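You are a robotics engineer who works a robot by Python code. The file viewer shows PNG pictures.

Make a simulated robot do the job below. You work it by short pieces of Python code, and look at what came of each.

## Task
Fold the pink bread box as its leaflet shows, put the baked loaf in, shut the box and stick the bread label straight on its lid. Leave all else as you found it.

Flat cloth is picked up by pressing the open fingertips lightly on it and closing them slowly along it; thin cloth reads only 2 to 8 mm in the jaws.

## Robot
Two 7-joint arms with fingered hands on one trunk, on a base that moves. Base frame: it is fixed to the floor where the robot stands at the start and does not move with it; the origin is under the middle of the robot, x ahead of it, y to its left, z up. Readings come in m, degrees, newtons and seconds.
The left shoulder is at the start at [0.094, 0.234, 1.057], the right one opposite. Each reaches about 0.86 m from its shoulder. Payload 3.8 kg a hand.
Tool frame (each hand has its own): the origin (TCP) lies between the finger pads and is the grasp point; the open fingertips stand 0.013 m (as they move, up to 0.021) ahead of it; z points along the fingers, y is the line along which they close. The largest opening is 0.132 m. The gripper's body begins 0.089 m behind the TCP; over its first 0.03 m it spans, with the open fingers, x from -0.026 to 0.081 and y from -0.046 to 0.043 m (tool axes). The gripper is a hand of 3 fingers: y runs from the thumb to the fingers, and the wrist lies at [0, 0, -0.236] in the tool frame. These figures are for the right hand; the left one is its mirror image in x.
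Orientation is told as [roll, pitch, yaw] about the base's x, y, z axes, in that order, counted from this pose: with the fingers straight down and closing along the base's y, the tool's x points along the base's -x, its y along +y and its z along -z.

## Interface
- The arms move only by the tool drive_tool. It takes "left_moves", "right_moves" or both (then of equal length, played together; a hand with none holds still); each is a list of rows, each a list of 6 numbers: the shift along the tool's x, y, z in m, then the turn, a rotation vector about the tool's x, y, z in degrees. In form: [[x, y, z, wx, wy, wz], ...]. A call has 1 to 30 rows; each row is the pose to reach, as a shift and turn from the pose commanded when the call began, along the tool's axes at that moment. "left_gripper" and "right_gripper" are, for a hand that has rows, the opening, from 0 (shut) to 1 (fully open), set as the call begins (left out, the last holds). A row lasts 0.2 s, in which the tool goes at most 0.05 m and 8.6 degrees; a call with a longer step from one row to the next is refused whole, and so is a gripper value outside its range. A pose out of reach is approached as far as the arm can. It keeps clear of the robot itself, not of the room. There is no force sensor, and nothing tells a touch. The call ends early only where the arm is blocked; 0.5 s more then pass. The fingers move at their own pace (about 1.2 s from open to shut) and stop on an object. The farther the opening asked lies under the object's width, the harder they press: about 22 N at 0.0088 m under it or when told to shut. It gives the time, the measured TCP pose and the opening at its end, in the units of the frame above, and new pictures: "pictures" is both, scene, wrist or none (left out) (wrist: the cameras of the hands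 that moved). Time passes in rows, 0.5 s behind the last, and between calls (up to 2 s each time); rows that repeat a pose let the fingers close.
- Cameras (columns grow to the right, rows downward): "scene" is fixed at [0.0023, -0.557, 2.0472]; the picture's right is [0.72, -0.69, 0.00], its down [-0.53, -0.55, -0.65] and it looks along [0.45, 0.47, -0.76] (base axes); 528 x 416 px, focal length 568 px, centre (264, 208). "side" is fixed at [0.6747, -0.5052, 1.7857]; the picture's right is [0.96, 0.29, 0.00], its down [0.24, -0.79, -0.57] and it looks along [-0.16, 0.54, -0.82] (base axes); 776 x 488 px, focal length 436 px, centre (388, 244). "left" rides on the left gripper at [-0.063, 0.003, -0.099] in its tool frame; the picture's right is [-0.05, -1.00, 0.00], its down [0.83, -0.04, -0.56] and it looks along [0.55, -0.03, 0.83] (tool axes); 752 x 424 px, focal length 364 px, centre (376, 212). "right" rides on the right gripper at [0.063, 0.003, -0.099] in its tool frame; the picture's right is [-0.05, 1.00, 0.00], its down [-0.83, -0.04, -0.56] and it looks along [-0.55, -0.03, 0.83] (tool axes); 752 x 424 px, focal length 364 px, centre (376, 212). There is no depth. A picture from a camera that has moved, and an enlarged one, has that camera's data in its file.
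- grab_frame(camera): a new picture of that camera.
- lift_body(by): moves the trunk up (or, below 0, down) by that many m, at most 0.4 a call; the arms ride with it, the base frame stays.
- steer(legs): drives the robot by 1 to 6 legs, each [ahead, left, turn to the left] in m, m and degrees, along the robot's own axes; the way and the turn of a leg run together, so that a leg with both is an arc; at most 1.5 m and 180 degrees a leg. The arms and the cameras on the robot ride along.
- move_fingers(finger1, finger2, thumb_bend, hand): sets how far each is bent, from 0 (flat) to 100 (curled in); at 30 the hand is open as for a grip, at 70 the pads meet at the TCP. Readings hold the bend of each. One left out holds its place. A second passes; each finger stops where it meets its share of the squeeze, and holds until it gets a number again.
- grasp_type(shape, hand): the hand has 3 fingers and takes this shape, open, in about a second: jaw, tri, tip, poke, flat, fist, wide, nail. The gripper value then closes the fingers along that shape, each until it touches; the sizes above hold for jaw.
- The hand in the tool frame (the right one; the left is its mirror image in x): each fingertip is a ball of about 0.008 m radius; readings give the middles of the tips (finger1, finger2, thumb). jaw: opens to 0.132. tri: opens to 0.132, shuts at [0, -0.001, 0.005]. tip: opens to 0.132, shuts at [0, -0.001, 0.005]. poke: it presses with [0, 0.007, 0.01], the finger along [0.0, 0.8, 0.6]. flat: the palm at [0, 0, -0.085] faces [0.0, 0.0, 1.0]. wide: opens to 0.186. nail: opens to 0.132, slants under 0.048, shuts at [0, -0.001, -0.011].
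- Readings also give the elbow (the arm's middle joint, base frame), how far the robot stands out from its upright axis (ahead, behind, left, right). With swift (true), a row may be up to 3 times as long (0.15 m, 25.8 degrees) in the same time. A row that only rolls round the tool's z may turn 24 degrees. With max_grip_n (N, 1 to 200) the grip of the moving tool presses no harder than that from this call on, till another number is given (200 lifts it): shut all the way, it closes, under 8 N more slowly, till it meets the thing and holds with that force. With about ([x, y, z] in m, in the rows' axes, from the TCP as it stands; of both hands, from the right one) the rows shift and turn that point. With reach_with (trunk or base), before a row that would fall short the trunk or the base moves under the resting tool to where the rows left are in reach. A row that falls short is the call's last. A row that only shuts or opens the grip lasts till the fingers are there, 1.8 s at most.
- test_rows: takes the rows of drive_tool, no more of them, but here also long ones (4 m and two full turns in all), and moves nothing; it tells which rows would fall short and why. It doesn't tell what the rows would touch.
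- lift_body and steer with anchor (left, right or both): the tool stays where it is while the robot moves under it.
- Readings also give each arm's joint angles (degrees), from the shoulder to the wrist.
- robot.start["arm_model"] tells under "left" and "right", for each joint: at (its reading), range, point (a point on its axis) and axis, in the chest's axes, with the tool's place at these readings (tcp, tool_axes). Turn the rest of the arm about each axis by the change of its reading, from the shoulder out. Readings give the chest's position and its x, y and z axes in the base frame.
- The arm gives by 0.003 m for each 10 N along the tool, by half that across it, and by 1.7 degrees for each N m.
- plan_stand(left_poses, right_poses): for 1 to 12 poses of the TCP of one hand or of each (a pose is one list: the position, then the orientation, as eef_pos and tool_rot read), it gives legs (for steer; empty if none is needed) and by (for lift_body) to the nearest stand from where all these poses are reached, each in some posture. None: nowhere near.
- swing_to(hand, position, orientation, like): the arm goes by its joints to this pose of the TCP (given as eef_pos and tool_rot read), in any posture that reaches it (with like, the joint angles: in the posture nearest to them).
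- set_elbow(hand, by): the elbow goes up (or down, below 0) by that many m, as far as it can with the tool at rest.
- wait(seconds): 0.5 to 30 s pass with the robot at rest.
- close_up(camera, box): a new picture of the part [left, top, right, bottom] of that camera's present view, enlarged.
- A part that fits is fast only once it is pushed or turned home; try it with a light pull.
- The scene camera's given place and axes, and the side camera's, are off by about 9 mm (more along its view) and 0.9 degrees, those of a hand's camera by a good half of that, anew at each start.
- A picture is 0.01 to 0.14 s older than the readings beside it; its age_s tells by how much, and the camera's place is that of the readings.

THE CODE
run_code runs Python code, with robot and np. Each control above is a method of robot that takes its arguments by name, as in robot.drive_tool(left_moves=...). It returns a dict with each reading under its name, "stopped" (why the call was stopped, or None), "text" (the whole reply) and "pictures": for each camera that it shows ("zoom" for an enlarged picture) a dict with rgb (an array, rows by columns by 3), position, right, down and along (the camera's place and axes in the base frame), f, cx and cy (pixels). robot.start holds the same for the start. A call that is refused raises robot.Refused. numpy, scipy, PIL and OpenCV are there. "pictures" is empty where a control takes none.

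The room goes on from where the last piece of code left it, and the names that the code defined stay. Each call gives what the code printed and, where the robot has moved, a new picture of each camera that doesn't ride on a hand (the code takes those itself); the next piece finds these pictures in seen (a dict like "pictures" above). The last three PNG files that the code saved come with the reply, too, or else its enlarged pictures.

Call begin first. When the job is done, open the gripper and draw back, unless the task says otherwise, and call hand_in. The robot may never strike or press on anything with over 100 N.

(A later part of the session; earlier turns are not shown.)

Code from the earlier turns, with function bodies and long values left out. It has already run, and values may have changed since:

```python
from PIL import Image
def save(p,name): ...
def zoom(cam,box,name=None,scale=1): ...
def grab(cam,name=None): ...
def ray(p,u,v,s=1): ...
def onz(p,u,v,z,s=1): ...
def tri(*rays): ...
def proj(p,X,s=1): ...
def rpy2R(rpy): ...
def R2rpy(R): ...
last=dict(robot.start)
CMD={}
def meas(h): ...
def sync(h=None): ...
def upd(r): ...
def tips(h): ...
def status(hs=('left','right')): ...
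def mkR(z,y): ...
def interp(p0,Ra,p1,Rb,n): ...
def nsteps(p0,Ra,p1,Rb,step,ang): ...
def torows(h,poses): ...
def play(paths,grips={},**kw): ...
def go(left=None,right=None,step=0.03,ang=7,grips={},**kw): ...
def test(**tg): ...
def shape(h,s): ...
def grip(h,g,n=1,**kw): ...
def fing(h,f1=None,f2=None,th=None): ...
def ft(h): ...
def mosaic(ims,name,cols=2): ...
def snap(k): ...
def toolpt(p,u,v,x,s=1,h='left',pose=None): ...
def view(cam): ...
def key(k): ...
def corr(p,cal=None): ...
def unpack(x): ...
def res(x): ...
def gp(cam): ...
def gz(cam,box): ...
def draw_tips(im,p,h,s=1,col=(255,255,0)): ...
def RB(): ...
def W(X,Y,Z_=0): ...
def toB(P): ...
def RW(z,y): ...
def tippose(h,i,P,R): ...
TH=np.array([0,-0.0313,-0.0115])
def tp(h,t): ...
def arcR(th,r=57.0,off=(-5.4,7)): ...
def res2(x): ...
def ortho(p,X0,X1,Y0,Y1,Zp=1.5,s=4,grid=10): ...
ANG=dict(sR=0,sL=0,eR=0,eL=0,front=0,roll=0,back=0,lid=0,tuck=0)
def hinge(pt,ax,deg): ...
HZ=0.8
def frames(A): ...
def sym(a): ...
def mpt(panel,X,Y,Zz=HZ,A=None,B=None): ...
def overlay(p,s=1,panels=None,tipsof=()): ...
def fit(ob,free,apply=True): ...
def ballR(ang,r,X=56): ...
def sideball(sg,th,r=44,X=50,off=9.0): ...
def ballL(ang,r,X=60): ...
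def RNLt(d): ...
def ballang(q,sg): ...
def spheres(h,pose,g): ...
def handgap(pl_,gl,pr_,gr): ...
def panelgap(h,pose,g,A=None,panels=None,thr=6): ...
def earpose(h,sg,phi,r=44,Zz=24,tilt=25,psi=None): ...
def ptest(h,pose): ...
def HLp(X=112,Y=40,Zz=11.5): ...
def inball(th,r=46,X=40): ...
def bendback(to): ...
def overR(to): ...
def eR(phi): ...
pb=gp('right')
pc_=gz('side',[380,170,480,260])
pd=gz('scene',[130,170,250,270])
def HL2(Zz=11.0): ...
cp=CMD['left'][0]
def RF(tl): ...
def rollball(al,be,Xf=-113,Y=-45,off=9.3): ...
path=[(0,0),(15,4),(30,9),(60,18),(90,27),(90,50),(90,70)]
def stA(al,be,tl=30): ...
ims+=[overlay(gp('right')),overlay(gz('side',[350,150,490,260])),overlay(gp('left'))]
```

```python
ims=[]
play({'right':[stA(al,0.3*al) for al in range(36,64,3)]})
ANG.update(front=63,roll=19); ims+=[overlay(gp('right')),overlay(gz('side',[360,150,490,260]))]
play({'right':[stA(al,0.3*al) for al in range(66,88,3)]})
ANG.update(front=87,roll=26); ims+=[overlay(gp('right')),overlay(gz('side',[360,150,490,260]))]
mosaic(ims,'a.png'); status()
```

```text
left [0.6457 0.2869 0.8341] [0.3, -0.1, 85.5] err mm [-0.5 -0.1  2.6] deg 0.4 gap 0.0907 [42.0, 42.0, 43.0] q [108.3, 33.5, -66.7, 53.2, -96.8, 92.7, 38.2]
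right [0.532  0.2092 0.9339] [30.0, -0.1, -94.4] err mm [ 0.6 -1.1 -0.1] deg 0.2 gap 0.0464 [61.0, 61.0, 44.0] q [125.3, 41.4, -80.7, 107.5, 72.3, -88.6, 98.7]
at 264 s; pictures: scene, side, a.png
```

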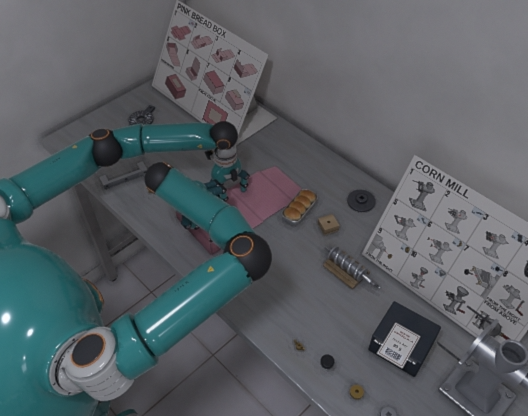

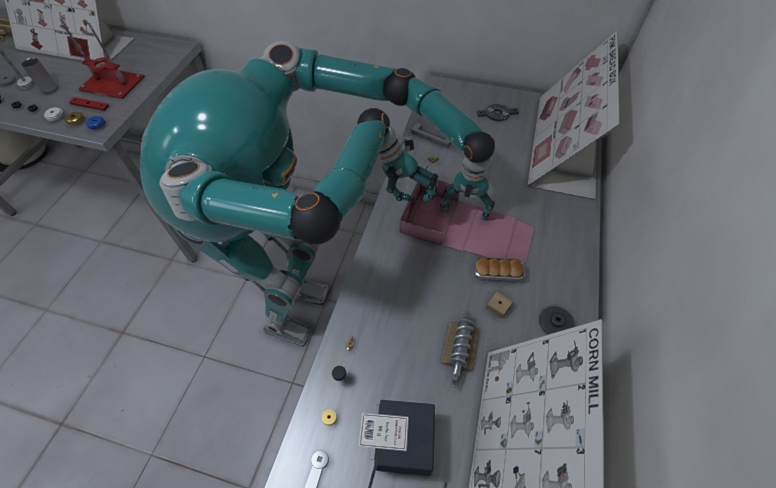

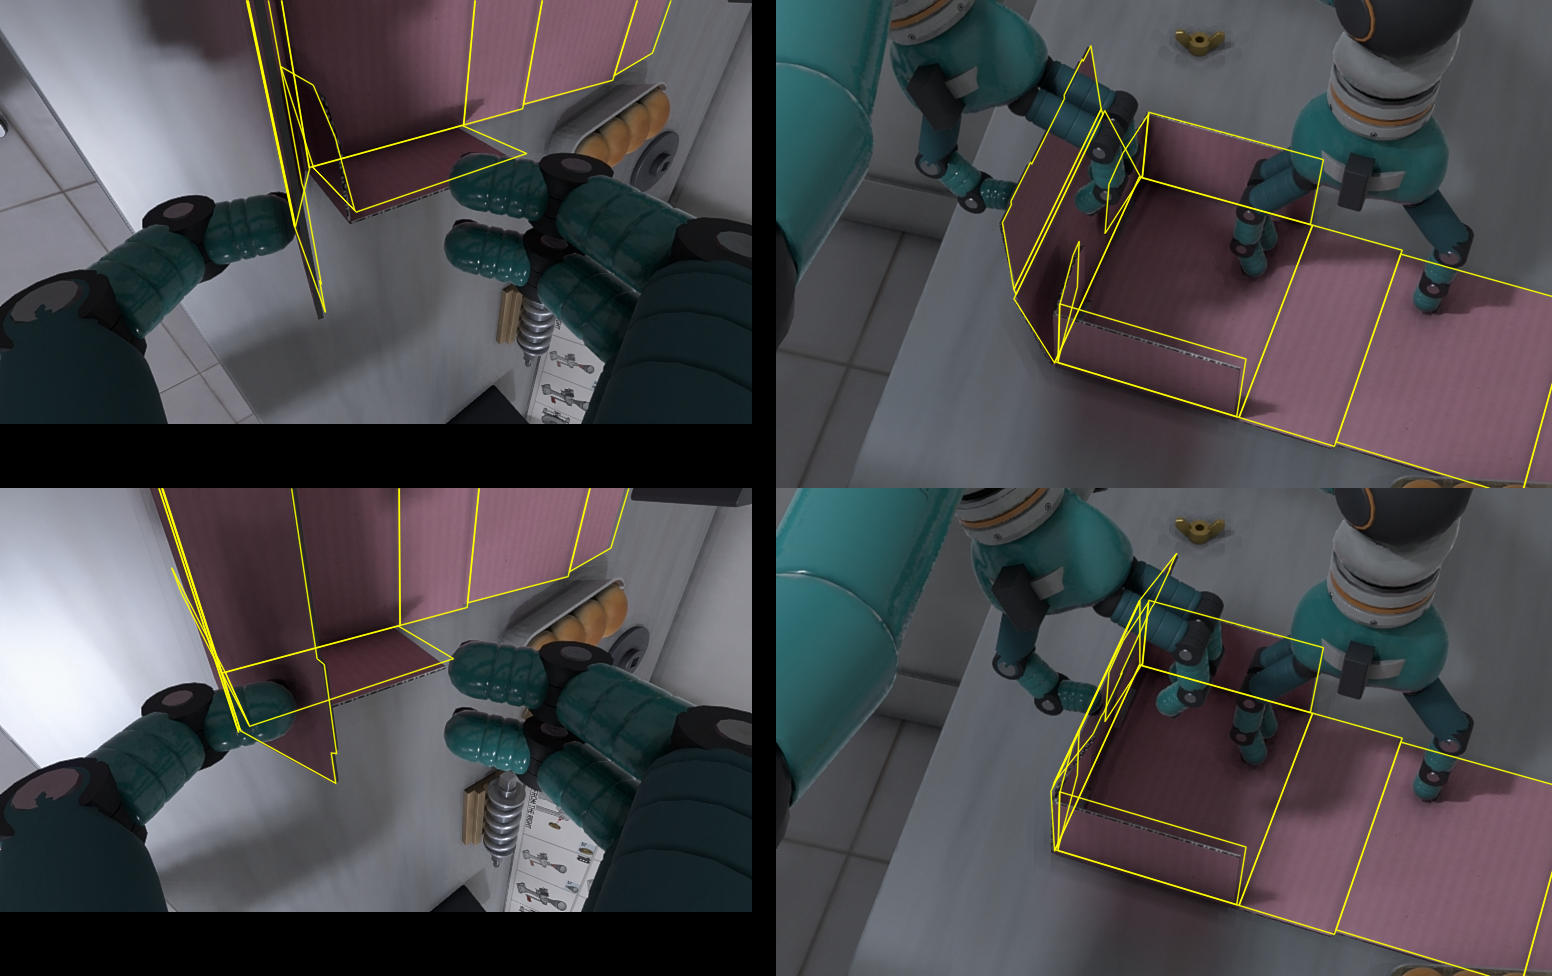

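```python
ANG['sR']=85.5
print(handgap(CMD['left'],0.7,stA(90,78,22),'nail'),panelgap('right',stA(90,78,22),'nail',dict(ANG,front=90,roll=78)))
play({'right':[stA(min(90,87+(be-26)/3),be,30-(be-26)/52*8) for be in list(range(30,79,4))+[78]*2]})
ANG.update(front=90,roll=78); ims=[overlay(gp('right')),overlay(gz('side',[360,150,490,260]))]; status()
play({'right':[stA(al,be,25) for al,be in [(90,70),(88,62),(84,56),(80,52),(75,48),(70,45),(65,42),(60,40),(55,38),(50,36),(45,34),(40,32)]]})
ANG.update(front=55,roll=40); pb=gp('right'); pc_=gz('side',[360,150,490,260]); ims+=[overlay(pb),overlay(pc_)]
mosaic(ims,'a.png')
```

```text
(27.8, 'dummy', 'f11') {'roll': (0.1, 'th0')}
left [0.6456 0.2869 0.8341] [0.3, -0.1, 85.5] err mm [-0.6 -0.1  2.6] deg 0.4 gap 0.0906 [42.0, 42.0, 42.0] q [108.8, 33.9, -66.5, 53.7, -96.7, 93.0, 38.5]
right [0.5695 0.2066 0.9037] [22.1, -0.1, -94.5] err mm [ 0.2 -0.9  1.1] deg 0.3 gap 0.0429 [61.0, 61.0, 43.0] q [123.3, 40.0, -82.3, 94.4, 78.4, -83.2, 87.0]
at 270 s; pictures: scene, side, a.png
```

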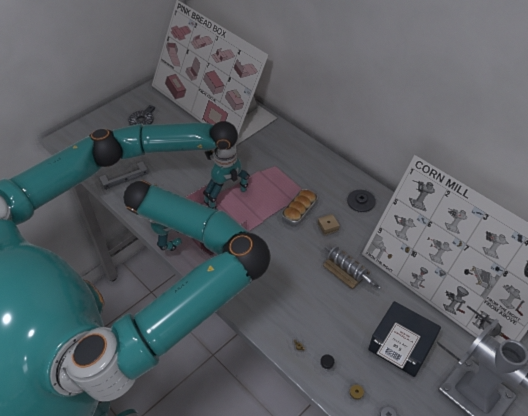

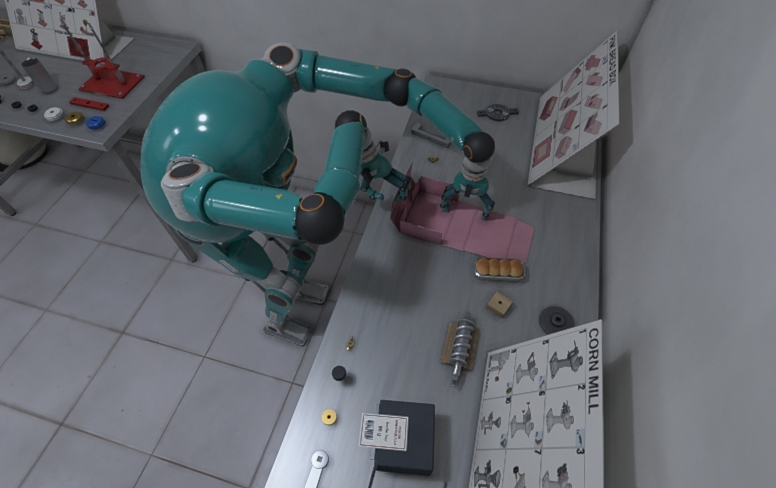

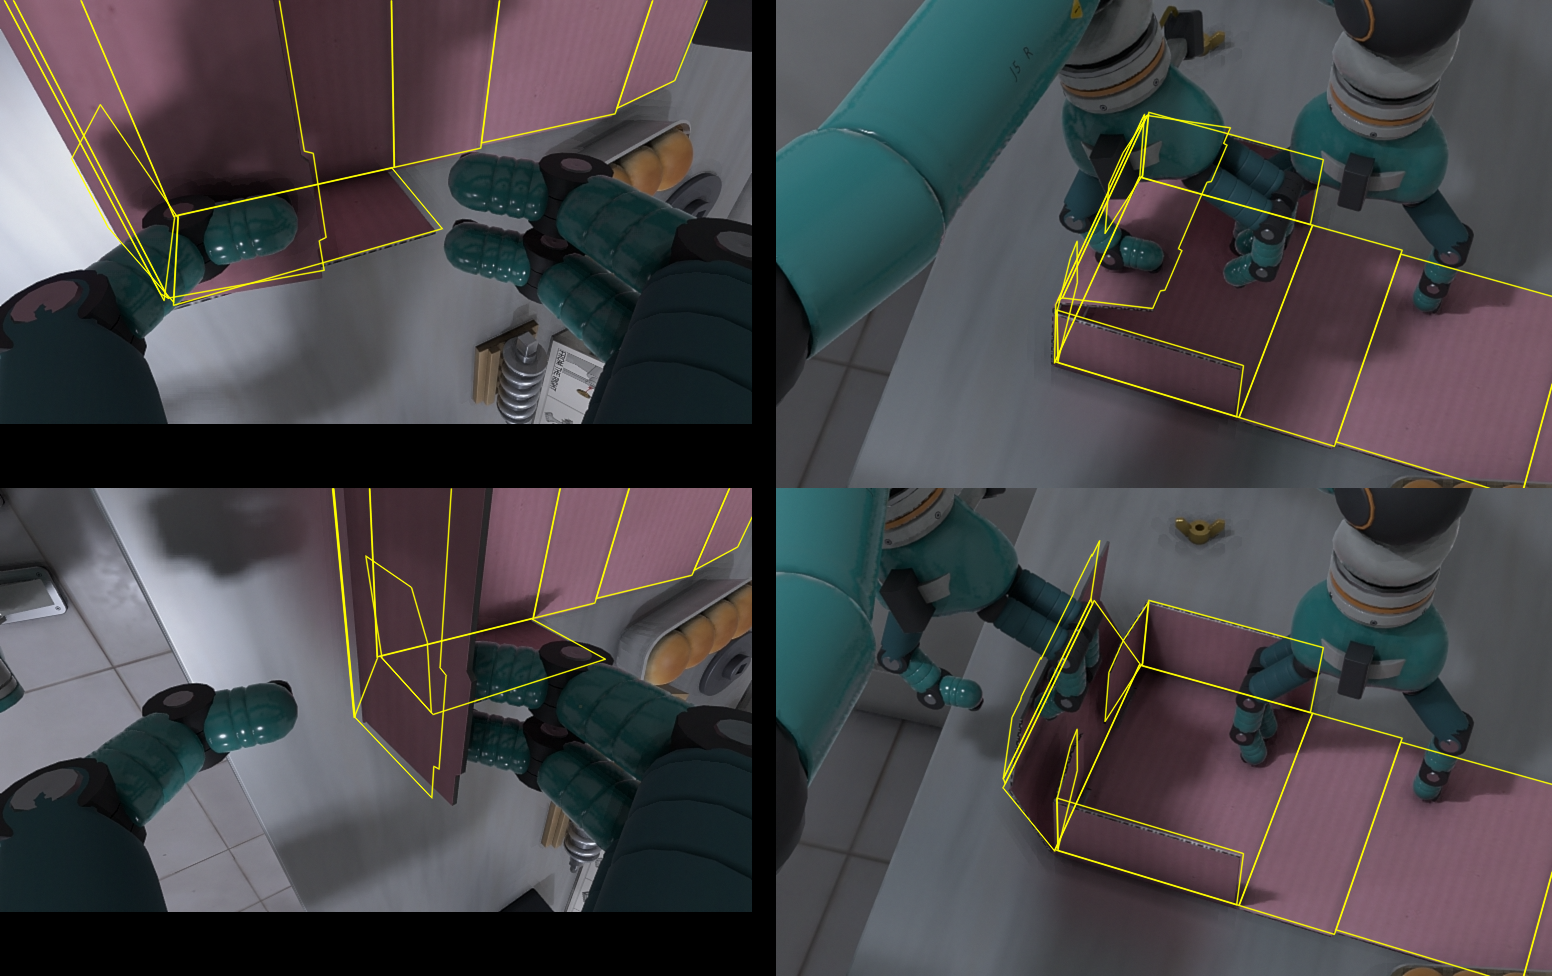

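```python
cp=CMD['right'][0]; go(right=(cp+RB()@[0.014,0,0.005],None),step=0.007); go(right=(cp+RB()@[0.018,0,0.055],None),step=0.012)
shape('right','jaw')
go(right=(W(-60,-20,165),RF(20)))
pb=gp('right'); pc_=gz('side',[370,150,470,250])
save(pb,'a.png'); Image.fromarray(overlay(pc_,1.5)).save('b.png'); Image.fromarray(overlay(pb)).save('c.png')
```

```text
at 274 s; pictures: scene, side, a.png, b.png, c.png
```

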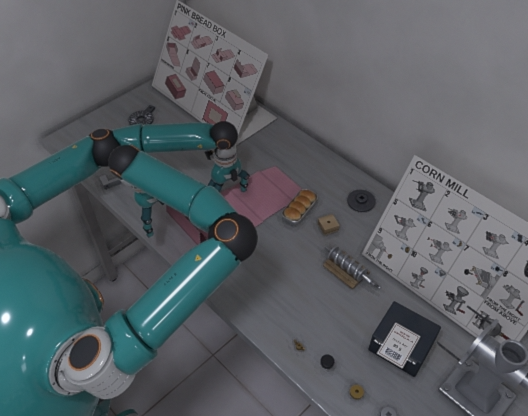

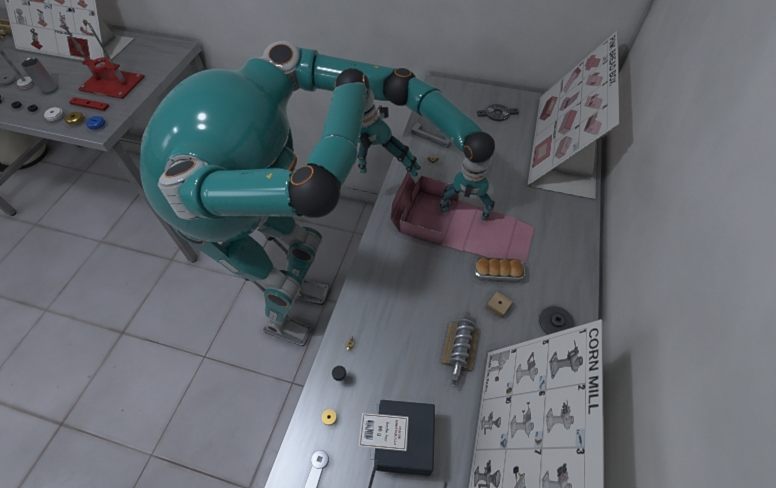

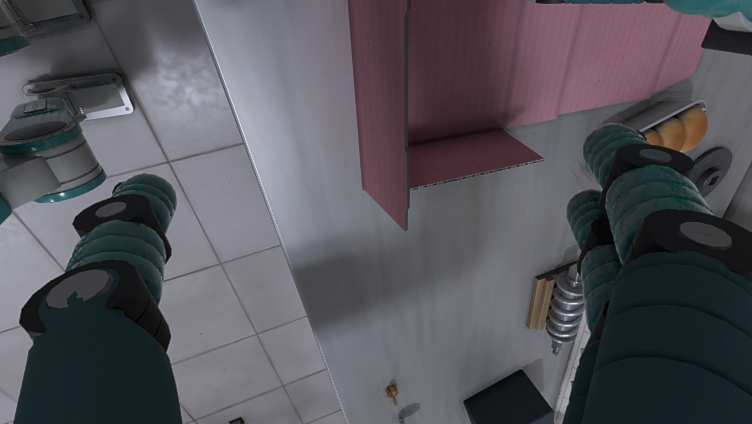

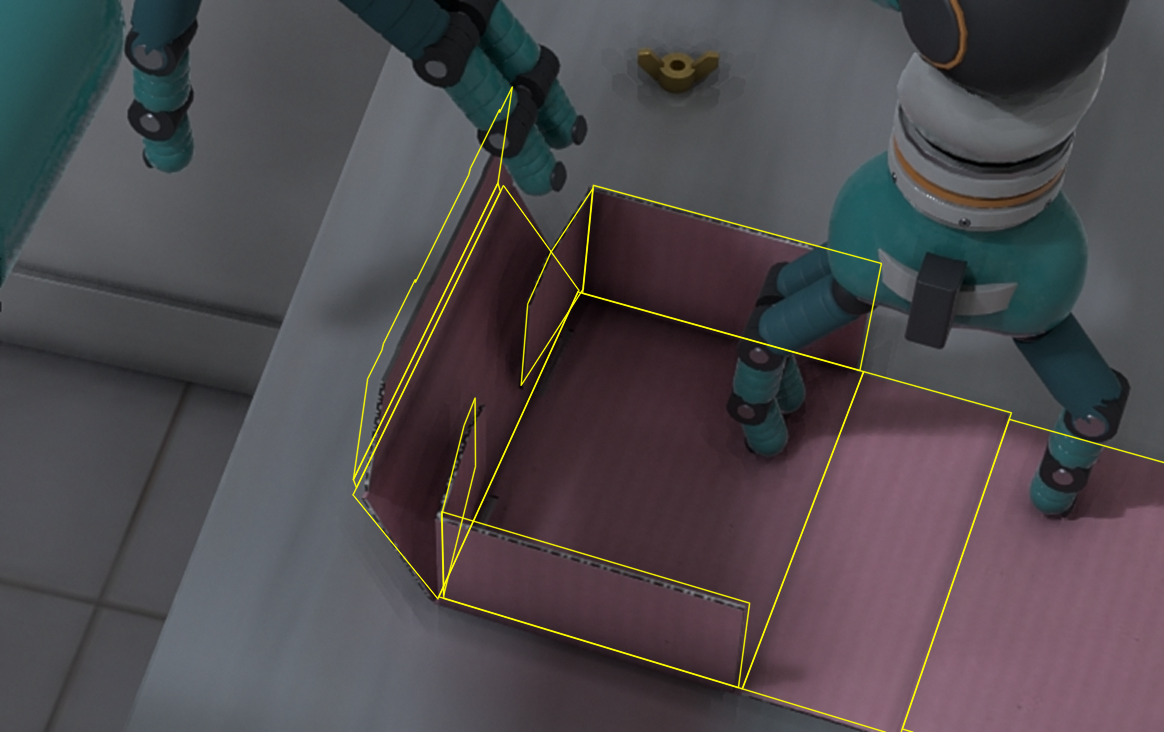

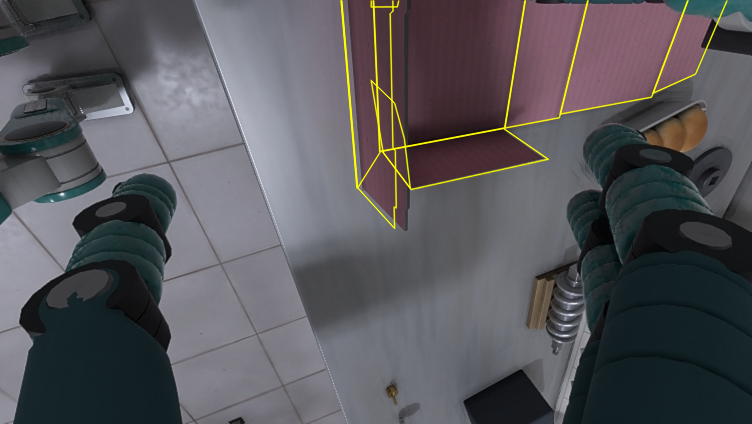

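```python
fit([(pb,('roll',-123,-76),(406,230)),(pb,('sR',113,-139.6),(543,159)),(pb,('base',114,-81),(503,128)),(pb,('front',-62.5,-82),(362,189)),(pc_,('sR',113,-139.6),(746/1.5,608/1.5)),(pc_,('sR',-2,-139.6),(438/1.5,516/1.5)),(pc_,('base',114,-81),(740/1.5,689/1.5)),(pc_,('sL',-2,139.6),(593/1.5,189/1.5)),(pc_,('back',174,81),(1010/1.5,414/1.5)),(pc_,('roll',-123,-76),(381/1.5,383/1.5))],['x','y','front','roll','sR','sL'])
YC=-8
def jawpose(T,F):
    T=np.array(T,float);F=np.array(F,float); d=F-T; L=np.linalg.norm(d); tl=np.degrees(np.arctan2(d[1],d[0])); g=max(0,(L-16.5)/132)
    return tippose('right',np.array([0,(g*66+7.5)/1000,0.005]),W(F[0],YC,F[1]),RF(tl)),g,tl
def Fpt(al,be,r): q=toB(rollball(al,be,Xf=-67-r,Y=YC)); return np.array([q[0],q[2]])
def trail(F,L=66,tl=22): t=np.radians(tl); return F-L*np.array([np.cos(t),np.sin(t)])
seq1=[(45,35),(52,38),(59,40),(66,42),(73,45),(80,48),(85,53),(88,60),(89,68),(89,76),(89,83),(89,90)]
P1=[jawpose(trail(Fpt(a,b,44)),Fpt(a,b,44)) for a,b in seq1]
for (a,b),(ps_,g,tl) in zip(seq1,P1): print(a,b,Fpt(a,b,44),round(g,3),handgap(CMD['left'],0.7,ps_,g),panelgap('right',ps_,g,dict(ANG,front=a,roll=b),thr=4))
seq2=[(b,np.interp(b,[90,120,150,180],[44,42,40,40]),np.interp(b,[90,120,150,180],[-17.5,-16,-15.5,-14.5]),np.interp(b,[90,120,150,180],[46,38,28,20])) for b in [98,106,114,122,130,138,145,152,158,164,170]]
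P2=[jawpose((tx,tz),Fpt(89,b,r)) for b,r,tx,tz in seq2]
for s_,(ps_,g,tl) in zip(seq2,P2): print(s_[0],round(g,3),round(tl,1),handgap(CMD['left'],0.7,ps_,g),panelgap('right',ps_,g,dict(ANG,front=89,roll=s_[0]),thr=4))
test(right=[p[0] for p in P1+P2])
```

```text
{'x': 498.8, 'y': 257.4, 'front': 58.9, 'roll': 38.9, 'sR': 84.3, 'sL': 87.6} res mm [-0.3 -0.7  3.   1.9  0.5  0.7 -0.1  0.5  0.  -0.6  0.  -0.4 -0.5 -0.1 -1.1 -0.5 -0.3 -0.3  0.4 -0.8]
45 35 [-64.2428  87.8739] 0.375 (135.3, 'f22', 'f11') {'roll': (-7.3, 'f10')}
52 38 [-50.7813  95.1535] 0.375 (125.5, 'f22', 'f11') {'roll': (-4.9, 'f10')}
59 40 [-37.2908 100.2747] 0.375 (115.3, 'f22', 'f10') {'roll': (-2.9, 'f20')}
66 42 [-23.2777 103.4566] 0.375 (103.8, 'f22', 'f10') {'roll': (-1.0, 'f20')}
73 45 [ -8.2271 104.4389] 0.375 (90.8, 'f22', 'f10') {'roll': (0.1, 'f10')}
80 48 [  6.6908 103.1757] 0.375 (77.3, 'f22', 'f10') {'roll': (0.1, 'f20')}
85 53 [19.0261 99.6173] 0.375 (65.3, 'f22', 'f10') {'roll': (0.1, 'f20')}
88 60 [28.4569 94.4409] 0.375 (55.1, 'f22', 'f10') {'roll': (0.0, 'f20')}
89 68 [34.2983 88.818 ] 0.375 (47.7, 'f22', 'f10') {'roll': (0.0, 'f20')}
89 76 [37.7809 83.2561] 0.375 (42.5, 'f22', 'f10') {'roll': (-0.0, 'f10')}
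89 83 [40.179 78.046] 0.375 (38.6, 'f22', 'f10') {'roll': (-0.1, 'f20')}
89 90 [41.936  72.5946] 0.375 (35.2, 'f22', 'f10') {'roll': (-0.1, 'f10')}
98 0.358 20.5 (31.9, 'f22', 'f10') {'front': (3.5, 'th0'), 'roll': (-0.1, 'f20')}
106 0.343 17.1 (28.4, 'f22', 'f11') {'front': (3.1, 'th0'), 'roll': (-0.1, 'f20')}
114 0.325 13.8 (25.6, 'f22', 'f11') {'front': (2.7, 'th0'), 'roll': (-0.2, 'f10')}
122 0.303 10.8 (24.4, 'f22', 'f11') {'front': (2.4, 'th0'), 'roll': (-0.2, 'f10')}
130 0.28 8.4 (25.2, 'f22', 'f11') {'front': (2.2, 'th0'), 'roll': (-0.2, 'f10')}
138 0.252 6.3 (25.9, 'f22', 'f11') {'front': (2.1, 'th0'), 'roll': (-0.2, 'f10')}
145 0.225 4.8 (26.8, 'f22', 'f11') {'front': (1.9, 'th0'), 'roll': (-0.1, 'f10')}
152 0.196 3.4 (27.4, 'f22', 'f11') {'front': (1.7, 'th0'), 'roll': (-0.1, 'f10')}
158 0.169 1.7 (27.3, 'f22', 'f11') {'front': (1.4, 'th0'), 'roll': (-0.0, 'f10')}
164 0.141 0.3 (27.3, 'f22', 'f12') {'front': (1.2, 'th0'), 'roll': (0.0, 'f10')}
170 0.11 -0.7 (27.8, 'f22', 'f12') {'front': (0.9, 'th0'), 'roll': (0.1, 'f10')}
every row is in reach
right fingertips at the last pose, as now bent (base frame): [[0.574, 0.255, 0.843], [0.572, 0.231, 0.843], [0.425, 0.254, 0.846]]
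at 274 s; pictures: scene, side
```

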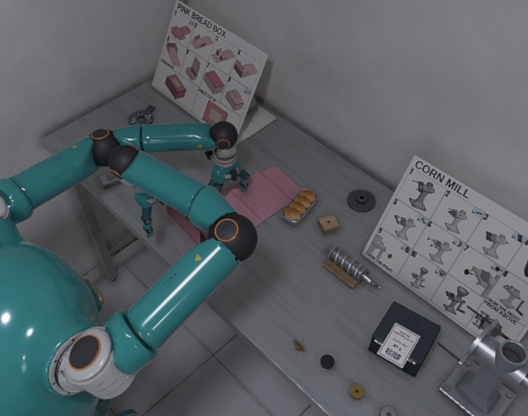

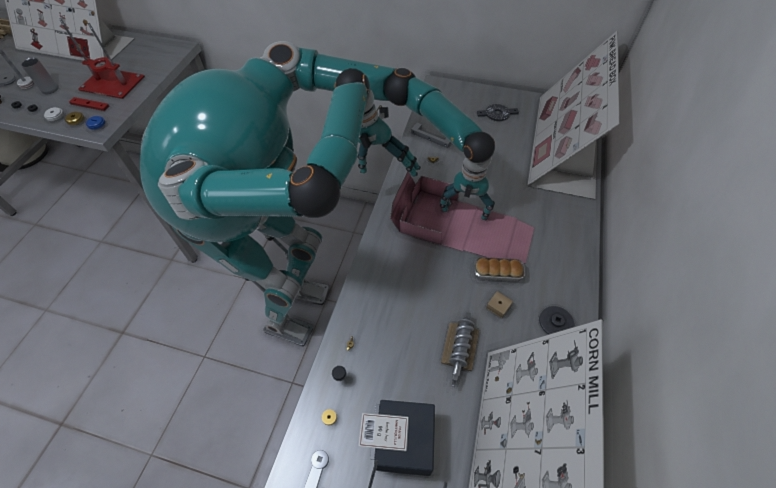

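```python
p0,g0,_=P1[0]
go(right=(p0[0]+[0,0,0.06],p0[1]),grips={'right':g0}); grip('right',g0,2); go(right=p0,step=0.015); ft('right')
def dense(poses,h='right',step=0.006,ang=4):
    out=[]; cur=CMD[h]
    for p in poses: out+=interp(*cur,*p,nsteps(*cur,*p,step,ang)); cur=p
    return out
play({'right':dense([p[0] for p in P1[1:8]])})
ANG.update(front=88,roll=60); ims=[overlay(gp('right')),overlay(gz('side',[370,150,470,250]))]
play({'right':dense([p[0] for p in P1[8:]])})
ANG.update(front=89,roll=90); ims+=[overlay(gp('right')),overlay(gz('side',[370,150,470,250]))]
mosaic(ims,'a.png'); status(); print(toB(tips('right')))
```

```text
jaw 0.0499 [55.0, 55.0, 55.0] [[12.0, 31.8, 5.1], [-11.9, 31.6, 5.1], [0.5, -34.1, 3.9]]
left [0.6457 0.2869 0.834 ] [0.3, -0.1, 85.5] err mm [-0.5 -0.1  2.5] deg 0.4 gap 0.0909 [42.0, 42.0, 42.0] q [108.7, 33.8, -66.6, 53.6, -96.7, 92.9, 38.5]
right [0.5094 0.2481 0.8864] [22.0, -0.1, -94.4] err mm [ 1.1 -0.6  0.8] deg 0.2 gap 0.0495 [55.0, 55.0, 55.0] q [124.4, 34.3, -83.3, 101.2, 77.4, -85.3, 99.5]
[[ 43.2041   4.2412  73.1561]
 [ 44.0203 -20.7612  72.9056]
 [-18.8762  -7.9572  49.5091]]
at 283 s; pictures: scene, side, a.png
```

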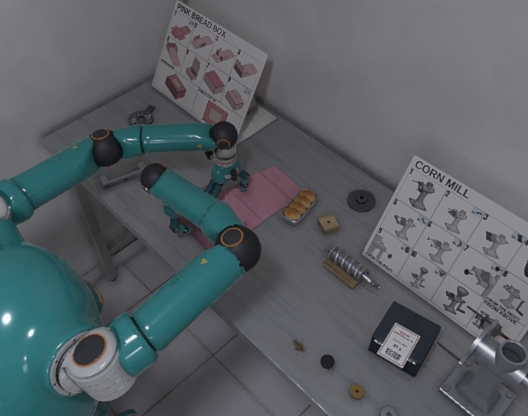

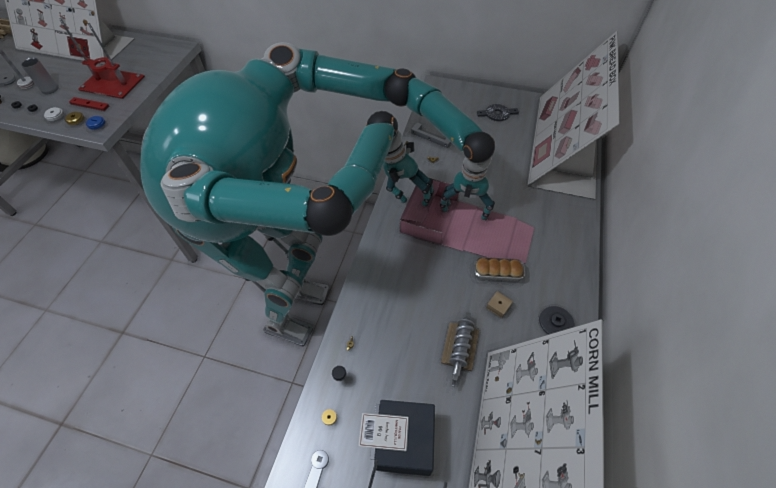

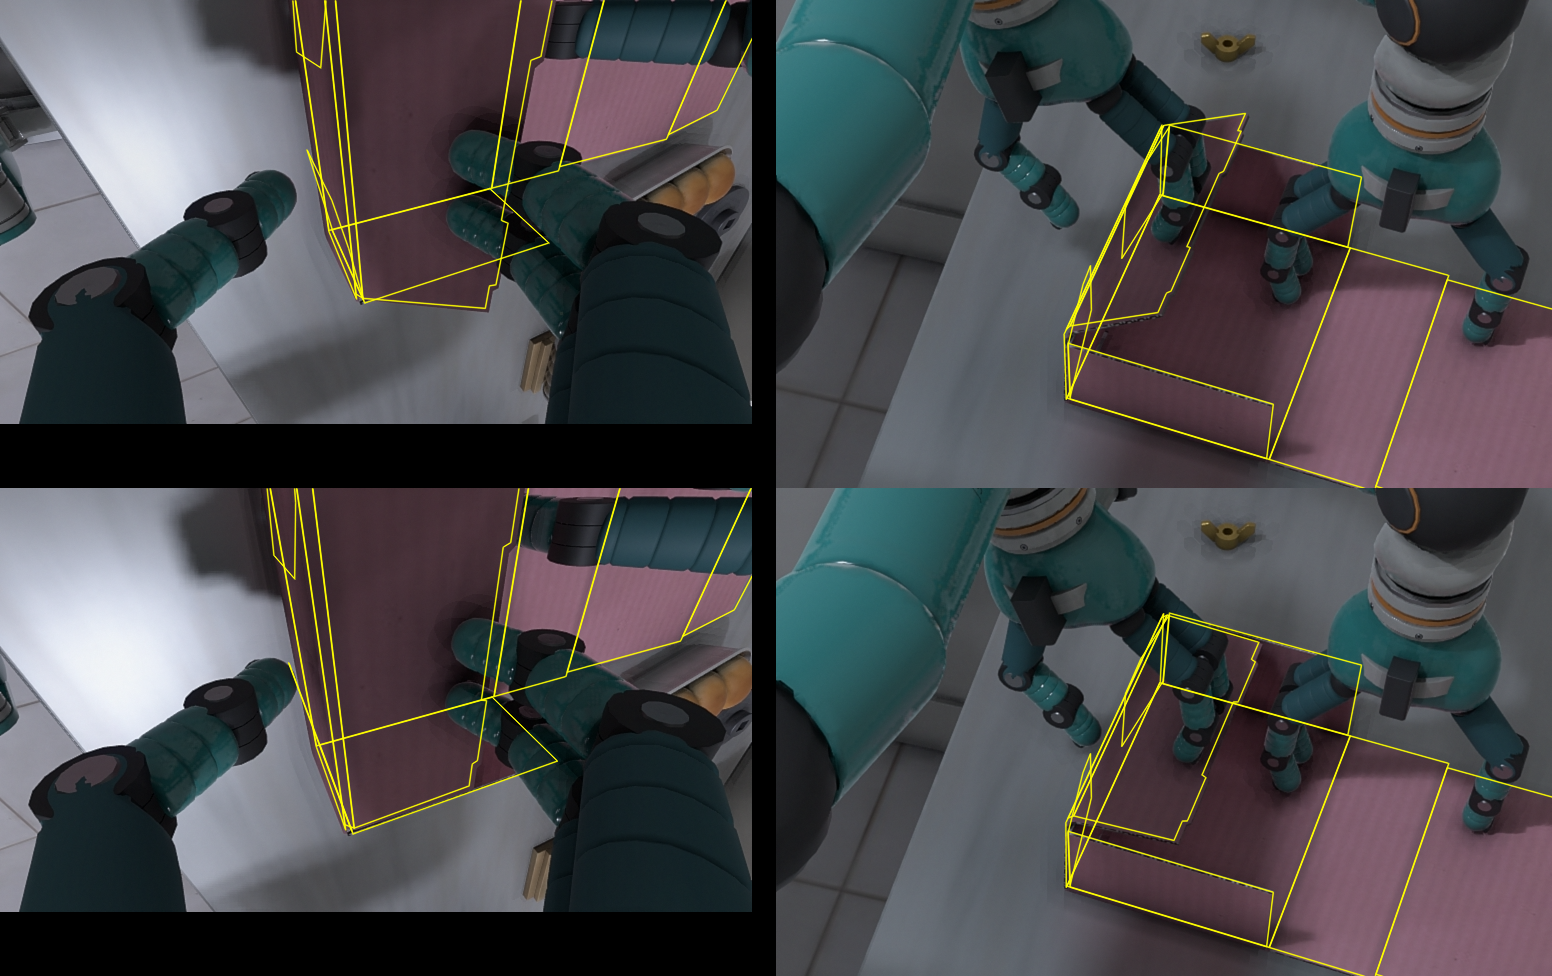

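```python
def seqpose(b):
    r,tx,tz=np.interp(b,[90,120,150,180],[44,42,40,40]),np.interp(b,[90,120,150,180],[-17.5,-16,-15.5,-14.5]),np.interp(b,[90,120,150,180],[46,38,28,20])
    return jawpose((tx,tz),Fpt(89,b,r))
ims=[]
for b in [103,114,124,133,141]:
    ps_,g,tl=seqpose(b); play({'right':dense([ps_])},{'right':g}); print(b,round(g,3),last['right_finger_gap'],np.round(toB(tips('right'))[[0,2]][:,[0,2]],1).tolist())
ANG.update(front=89,roll=141); ims+=[overlay(gp('right')),overlay(gz('side',[370,150,470,250]))]
for b in [148,155,161]:
    ps_,g,tl=seqpose(b); play({'right':dense([ps_])},{'right':g}); print(b,round(g,3),last['right_finger_gap'],np.round(toB(tips('right'))[[0,2]][:,[0,2]],1).tolist())
ANG.update(front=89,roll=161); ims+=[overlay(gp('right')),overlay(gz('side',[370,150,470,250]))]
mosaic(ims,'a.png'); status()
```

```text
103 0.349 0.0462 [[43.0, 62.3], [-18.2, 43.1]]
114 0.325 0.0427 [[41.8, 54.5], [-17.0, 40.1]]
124 0.298 0.0387 [[38.5, 47.7], [-14.5, 39.2]]
133 0.27 0.0351 [[36.6, 42.6], [-15.5, 36.7]]
141 0.241 0.0329 [[32.8, 36.5], [-16.0, 33.7]]
148 0.213 0.0284 [[29.8, 33.4], [-15.6, 30.4]]
155 0.183 0.0259 [[24.7, 29.8], [-13.4, 29.4]]
161 0.155 0.0204 [[19.2, 27.4], [-12.7, 27.6]]
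left [0.6457 0.2869 0.834 ] [0.3, -0.1, 85.5] err mm [-0.5 -0.1  2.5] deg 0.4 gap 0.0909 [42.0, 42.0, 42.0] q [107.9, 33.2, -66.8, 52.8, -96.8, 92.3, 38.0]
right [0.5017 0.2494 0.8512] [1.0, 0.1, -94.3] err mm [-0.5  0.3  0.3] deg 0.1 gap 0.0204 [66.0, 66.0, 64.0] q [116.9, 31.4, -79.3, 84.7, 93.0, -85.7, 82.6]
at 290 s; pictures: scene, side, a.png
```

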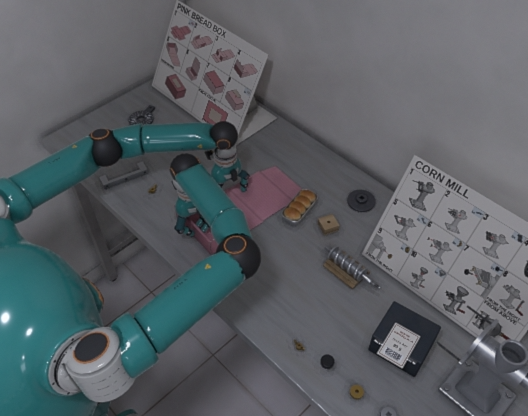

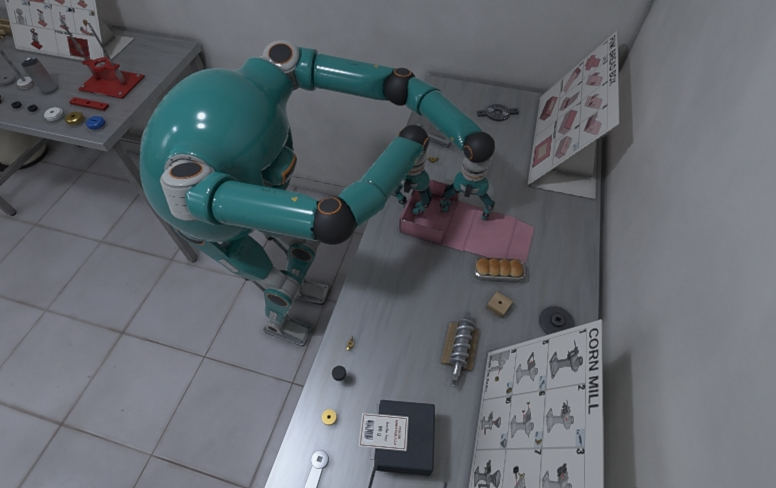

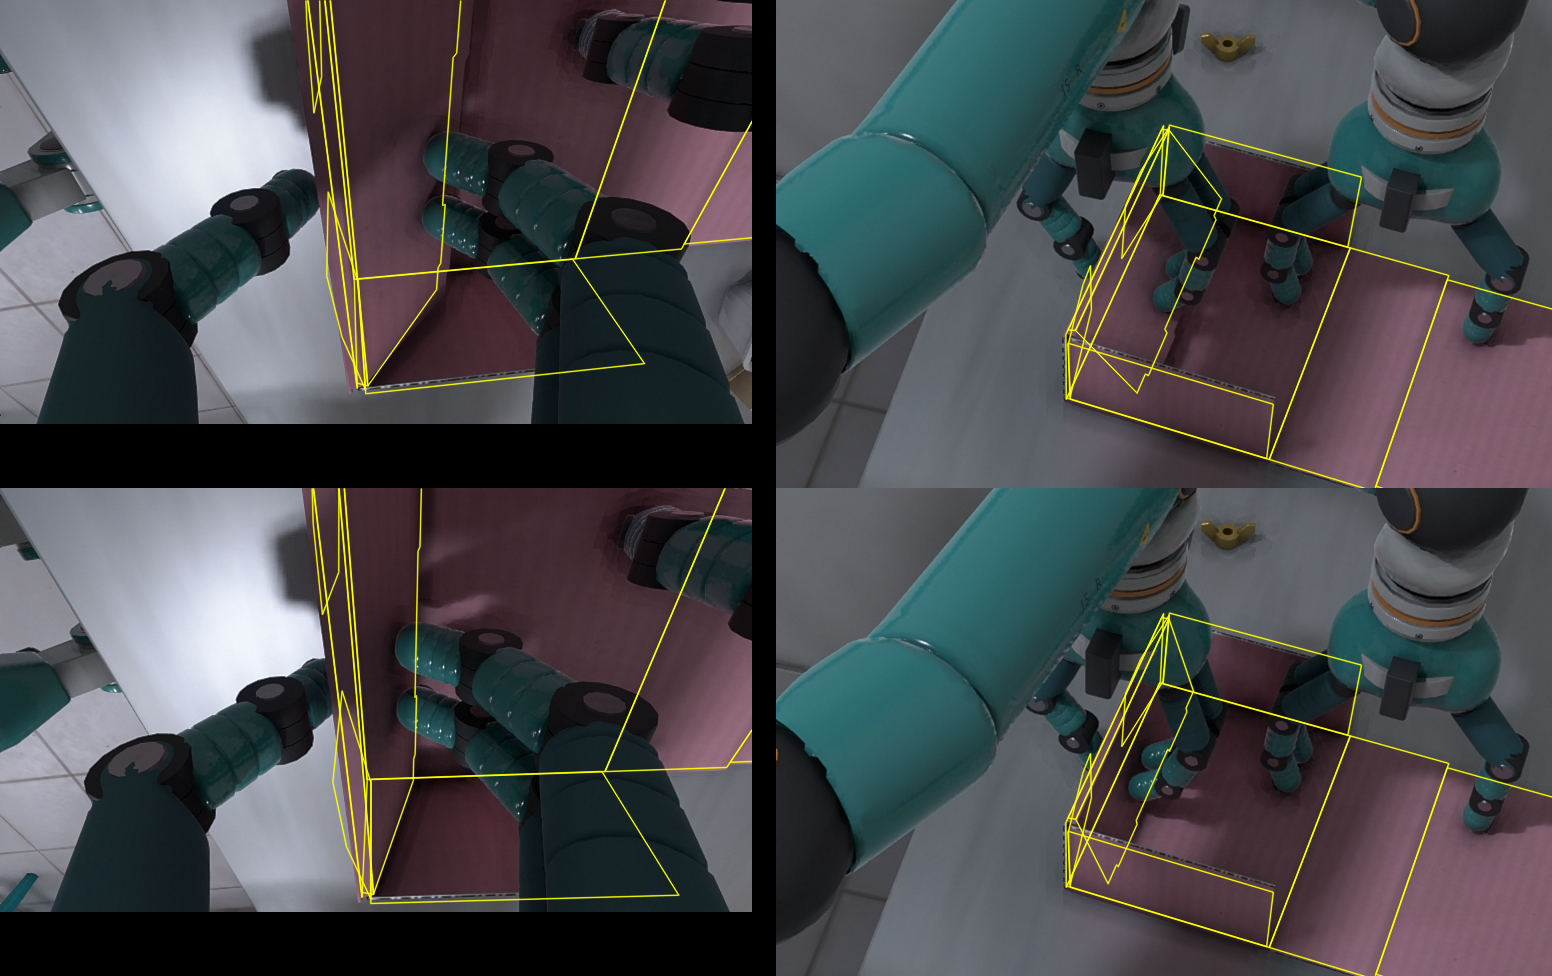

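```python
ims=[]
for g,X,Zz in [(0.12,1.5,27),(0.085,0,25),(0.05,-1.5,24)]:
    play({'right':dense([(W(X,YC,Zz),RF(0))])},{'right':g},max_grip_n=15); print(g,last['right_finger_gap'],np.round(toB(tips('right'))[:,[0,2]],1).tolist())
    ims.append(gz('right',[270,0,520,300])['rgb'])
grip('right',0.0,4,max_grip_n=15); print(last['right_finger_gap'],np.round(toB(tips('right'))[:,[0,2]],1).tolist())
ims.append(gz('right',[270,0,520,300])['rgb'])
mosaic(ims,'a.png'); status()
ANG.update(front=90,roll=180,sR=89); pc_=gz('side',[385,165,455,245]); mosaic([pc_['rgb'],overlay(pc_)],'b.png')
```

```text
0.12 0.0174 [[17.8, 26.5], [17.6, 26.1], [-11.7, 26.5]]
0.085 0.0173 [[15.5, 26.3], [15.0, 26.4], [-12.1, 28.4]]
0.05 0.0167 [[15.3, 26.3], [14.8, 26.4], [-12.3, 28.4]]
0.0167 [[15.2, 26.3], [14.7, 26.4], [-12.4, 28.4]]
left [0.6456 0.2869 0.834 ] [0.3, -0.1, 85.5] err mm [-0.6 -0.1  2.5] deg 0.4 gap 0.0909 [42.0, 42.0, 42.0] q [107.9, 33.2, -66.8, 52.8, -96.8, 92.3, 38.0]
right [0.4987 0.2492 0.8505] [0.6, 0.2, -94.5] err mm [ 2.  -0.3  6. ] deg 0.7 gap 0.0167 [67.0, 67.0, 66.0] q [116.7, 31.3, -79.2, 84.8, 93.0, -85.8, 82.9]
at 293 s; pictures: scene, side, a.png, b.png
```

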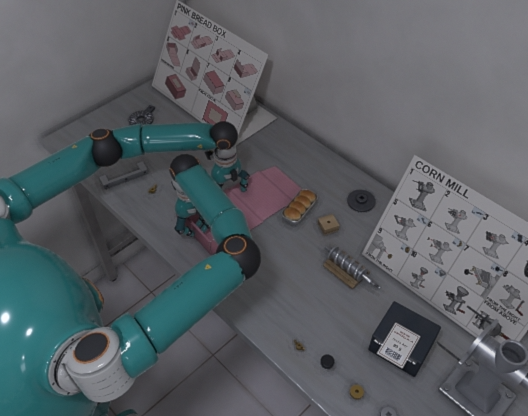

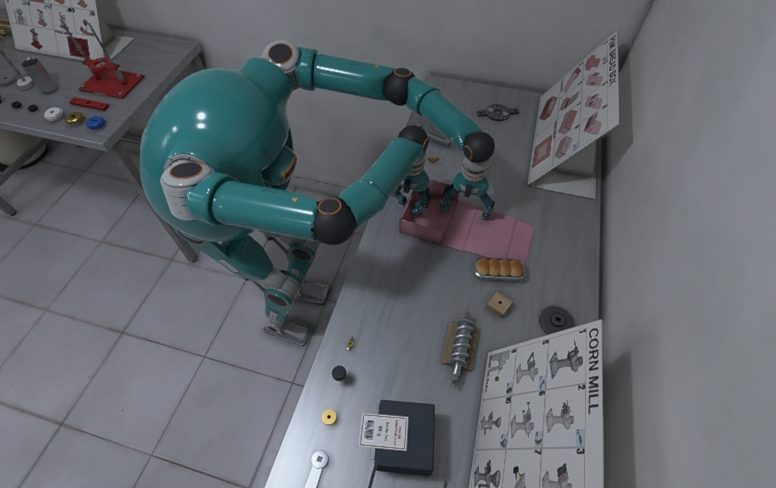

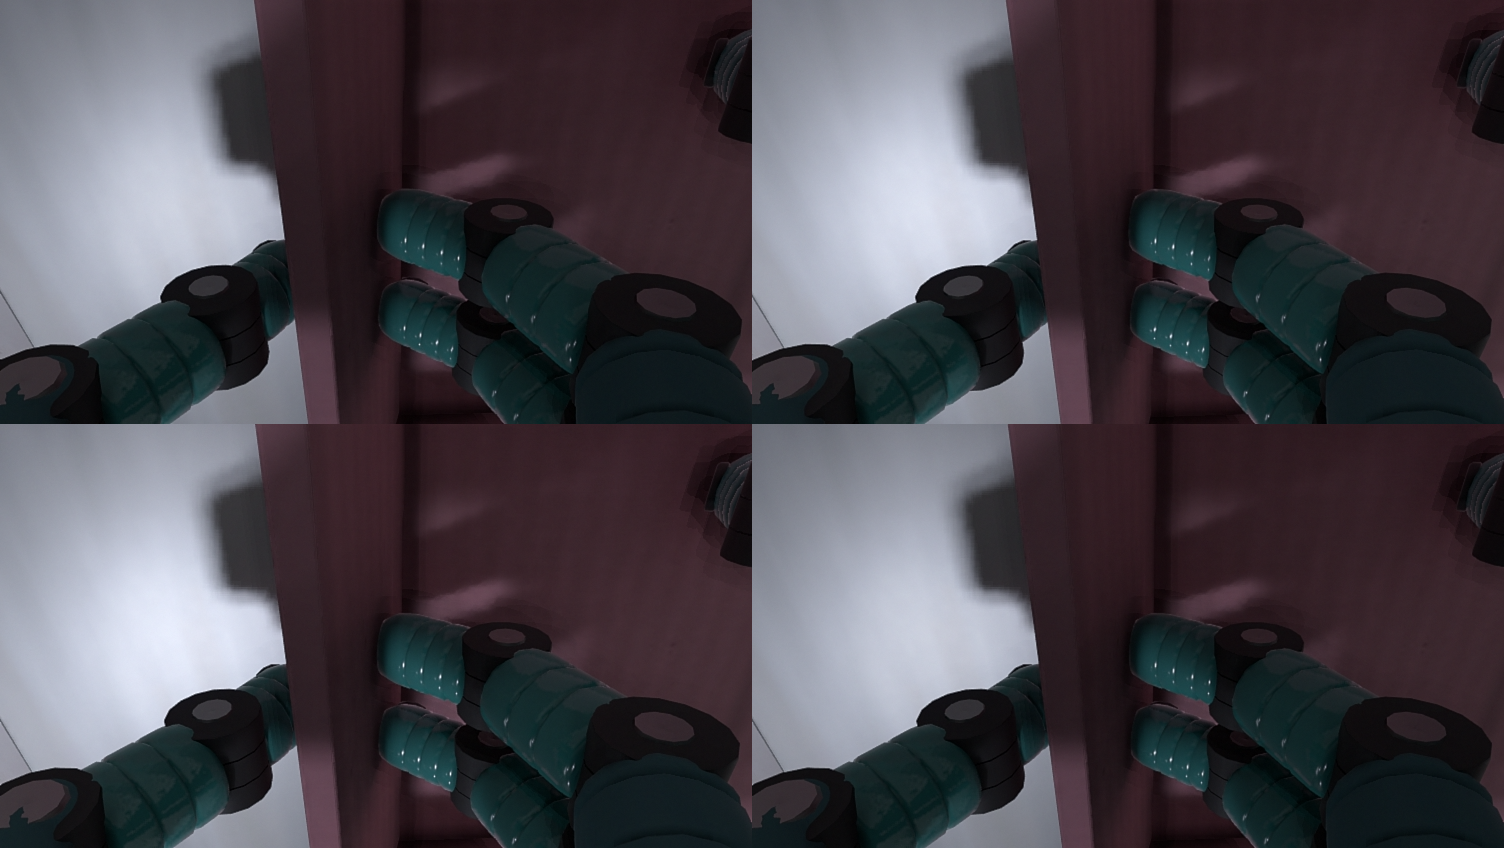

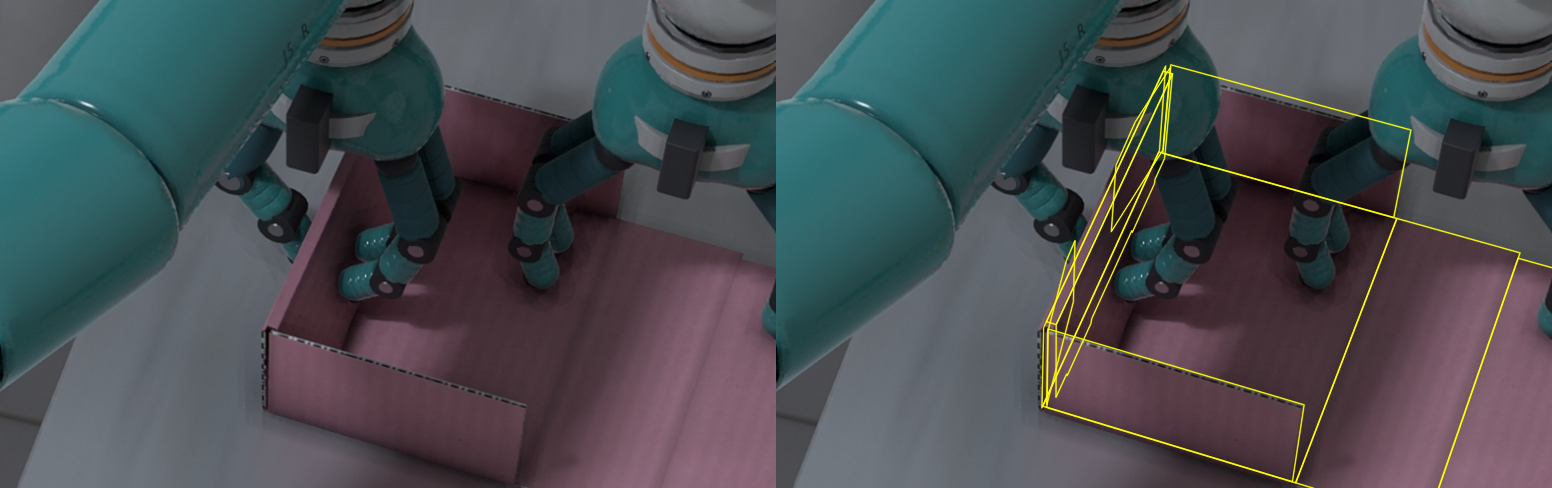

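```python
go(right=(W(0.5,YC,30),RF(0)),step=0.003); print(last['right_finger_gap'],np.round(toB(tips('right'))[:,[0,2]],1).tolist()); status(['right'])
def enh(im,g=0.6): return (255*(np.asarray(im)/255.)**g).astype(np.uint8)
pa=gp('left'); pb=gp('right'); pc_=gz('side',[390,195,440,240])
ANG['roll']=168
mosaic([enh(pa['rgb']),enh(overlay(pa)),enh(pb['rgb']),enh(overlay(pb)),enh(pc_['rgb']),enh(overlay(pc_))],'a.png')
```

```text
0.0162 [[15.0, 26.0], [14.6, 26.2], [-12.9, 26.5]]
right [0.4985 0.2491 0.8503] [0.4, 0.0, -94.3] err mm [-0.2 -0.3 -0.2] deg 0.4 gap 0.0162 [67.0, 67.0, 66.0] q [116.7, 31.2, -79.1, 84.6, 93.3, -86.1, 82.6]
at 293 s; pictures: scene, side, a.png
```

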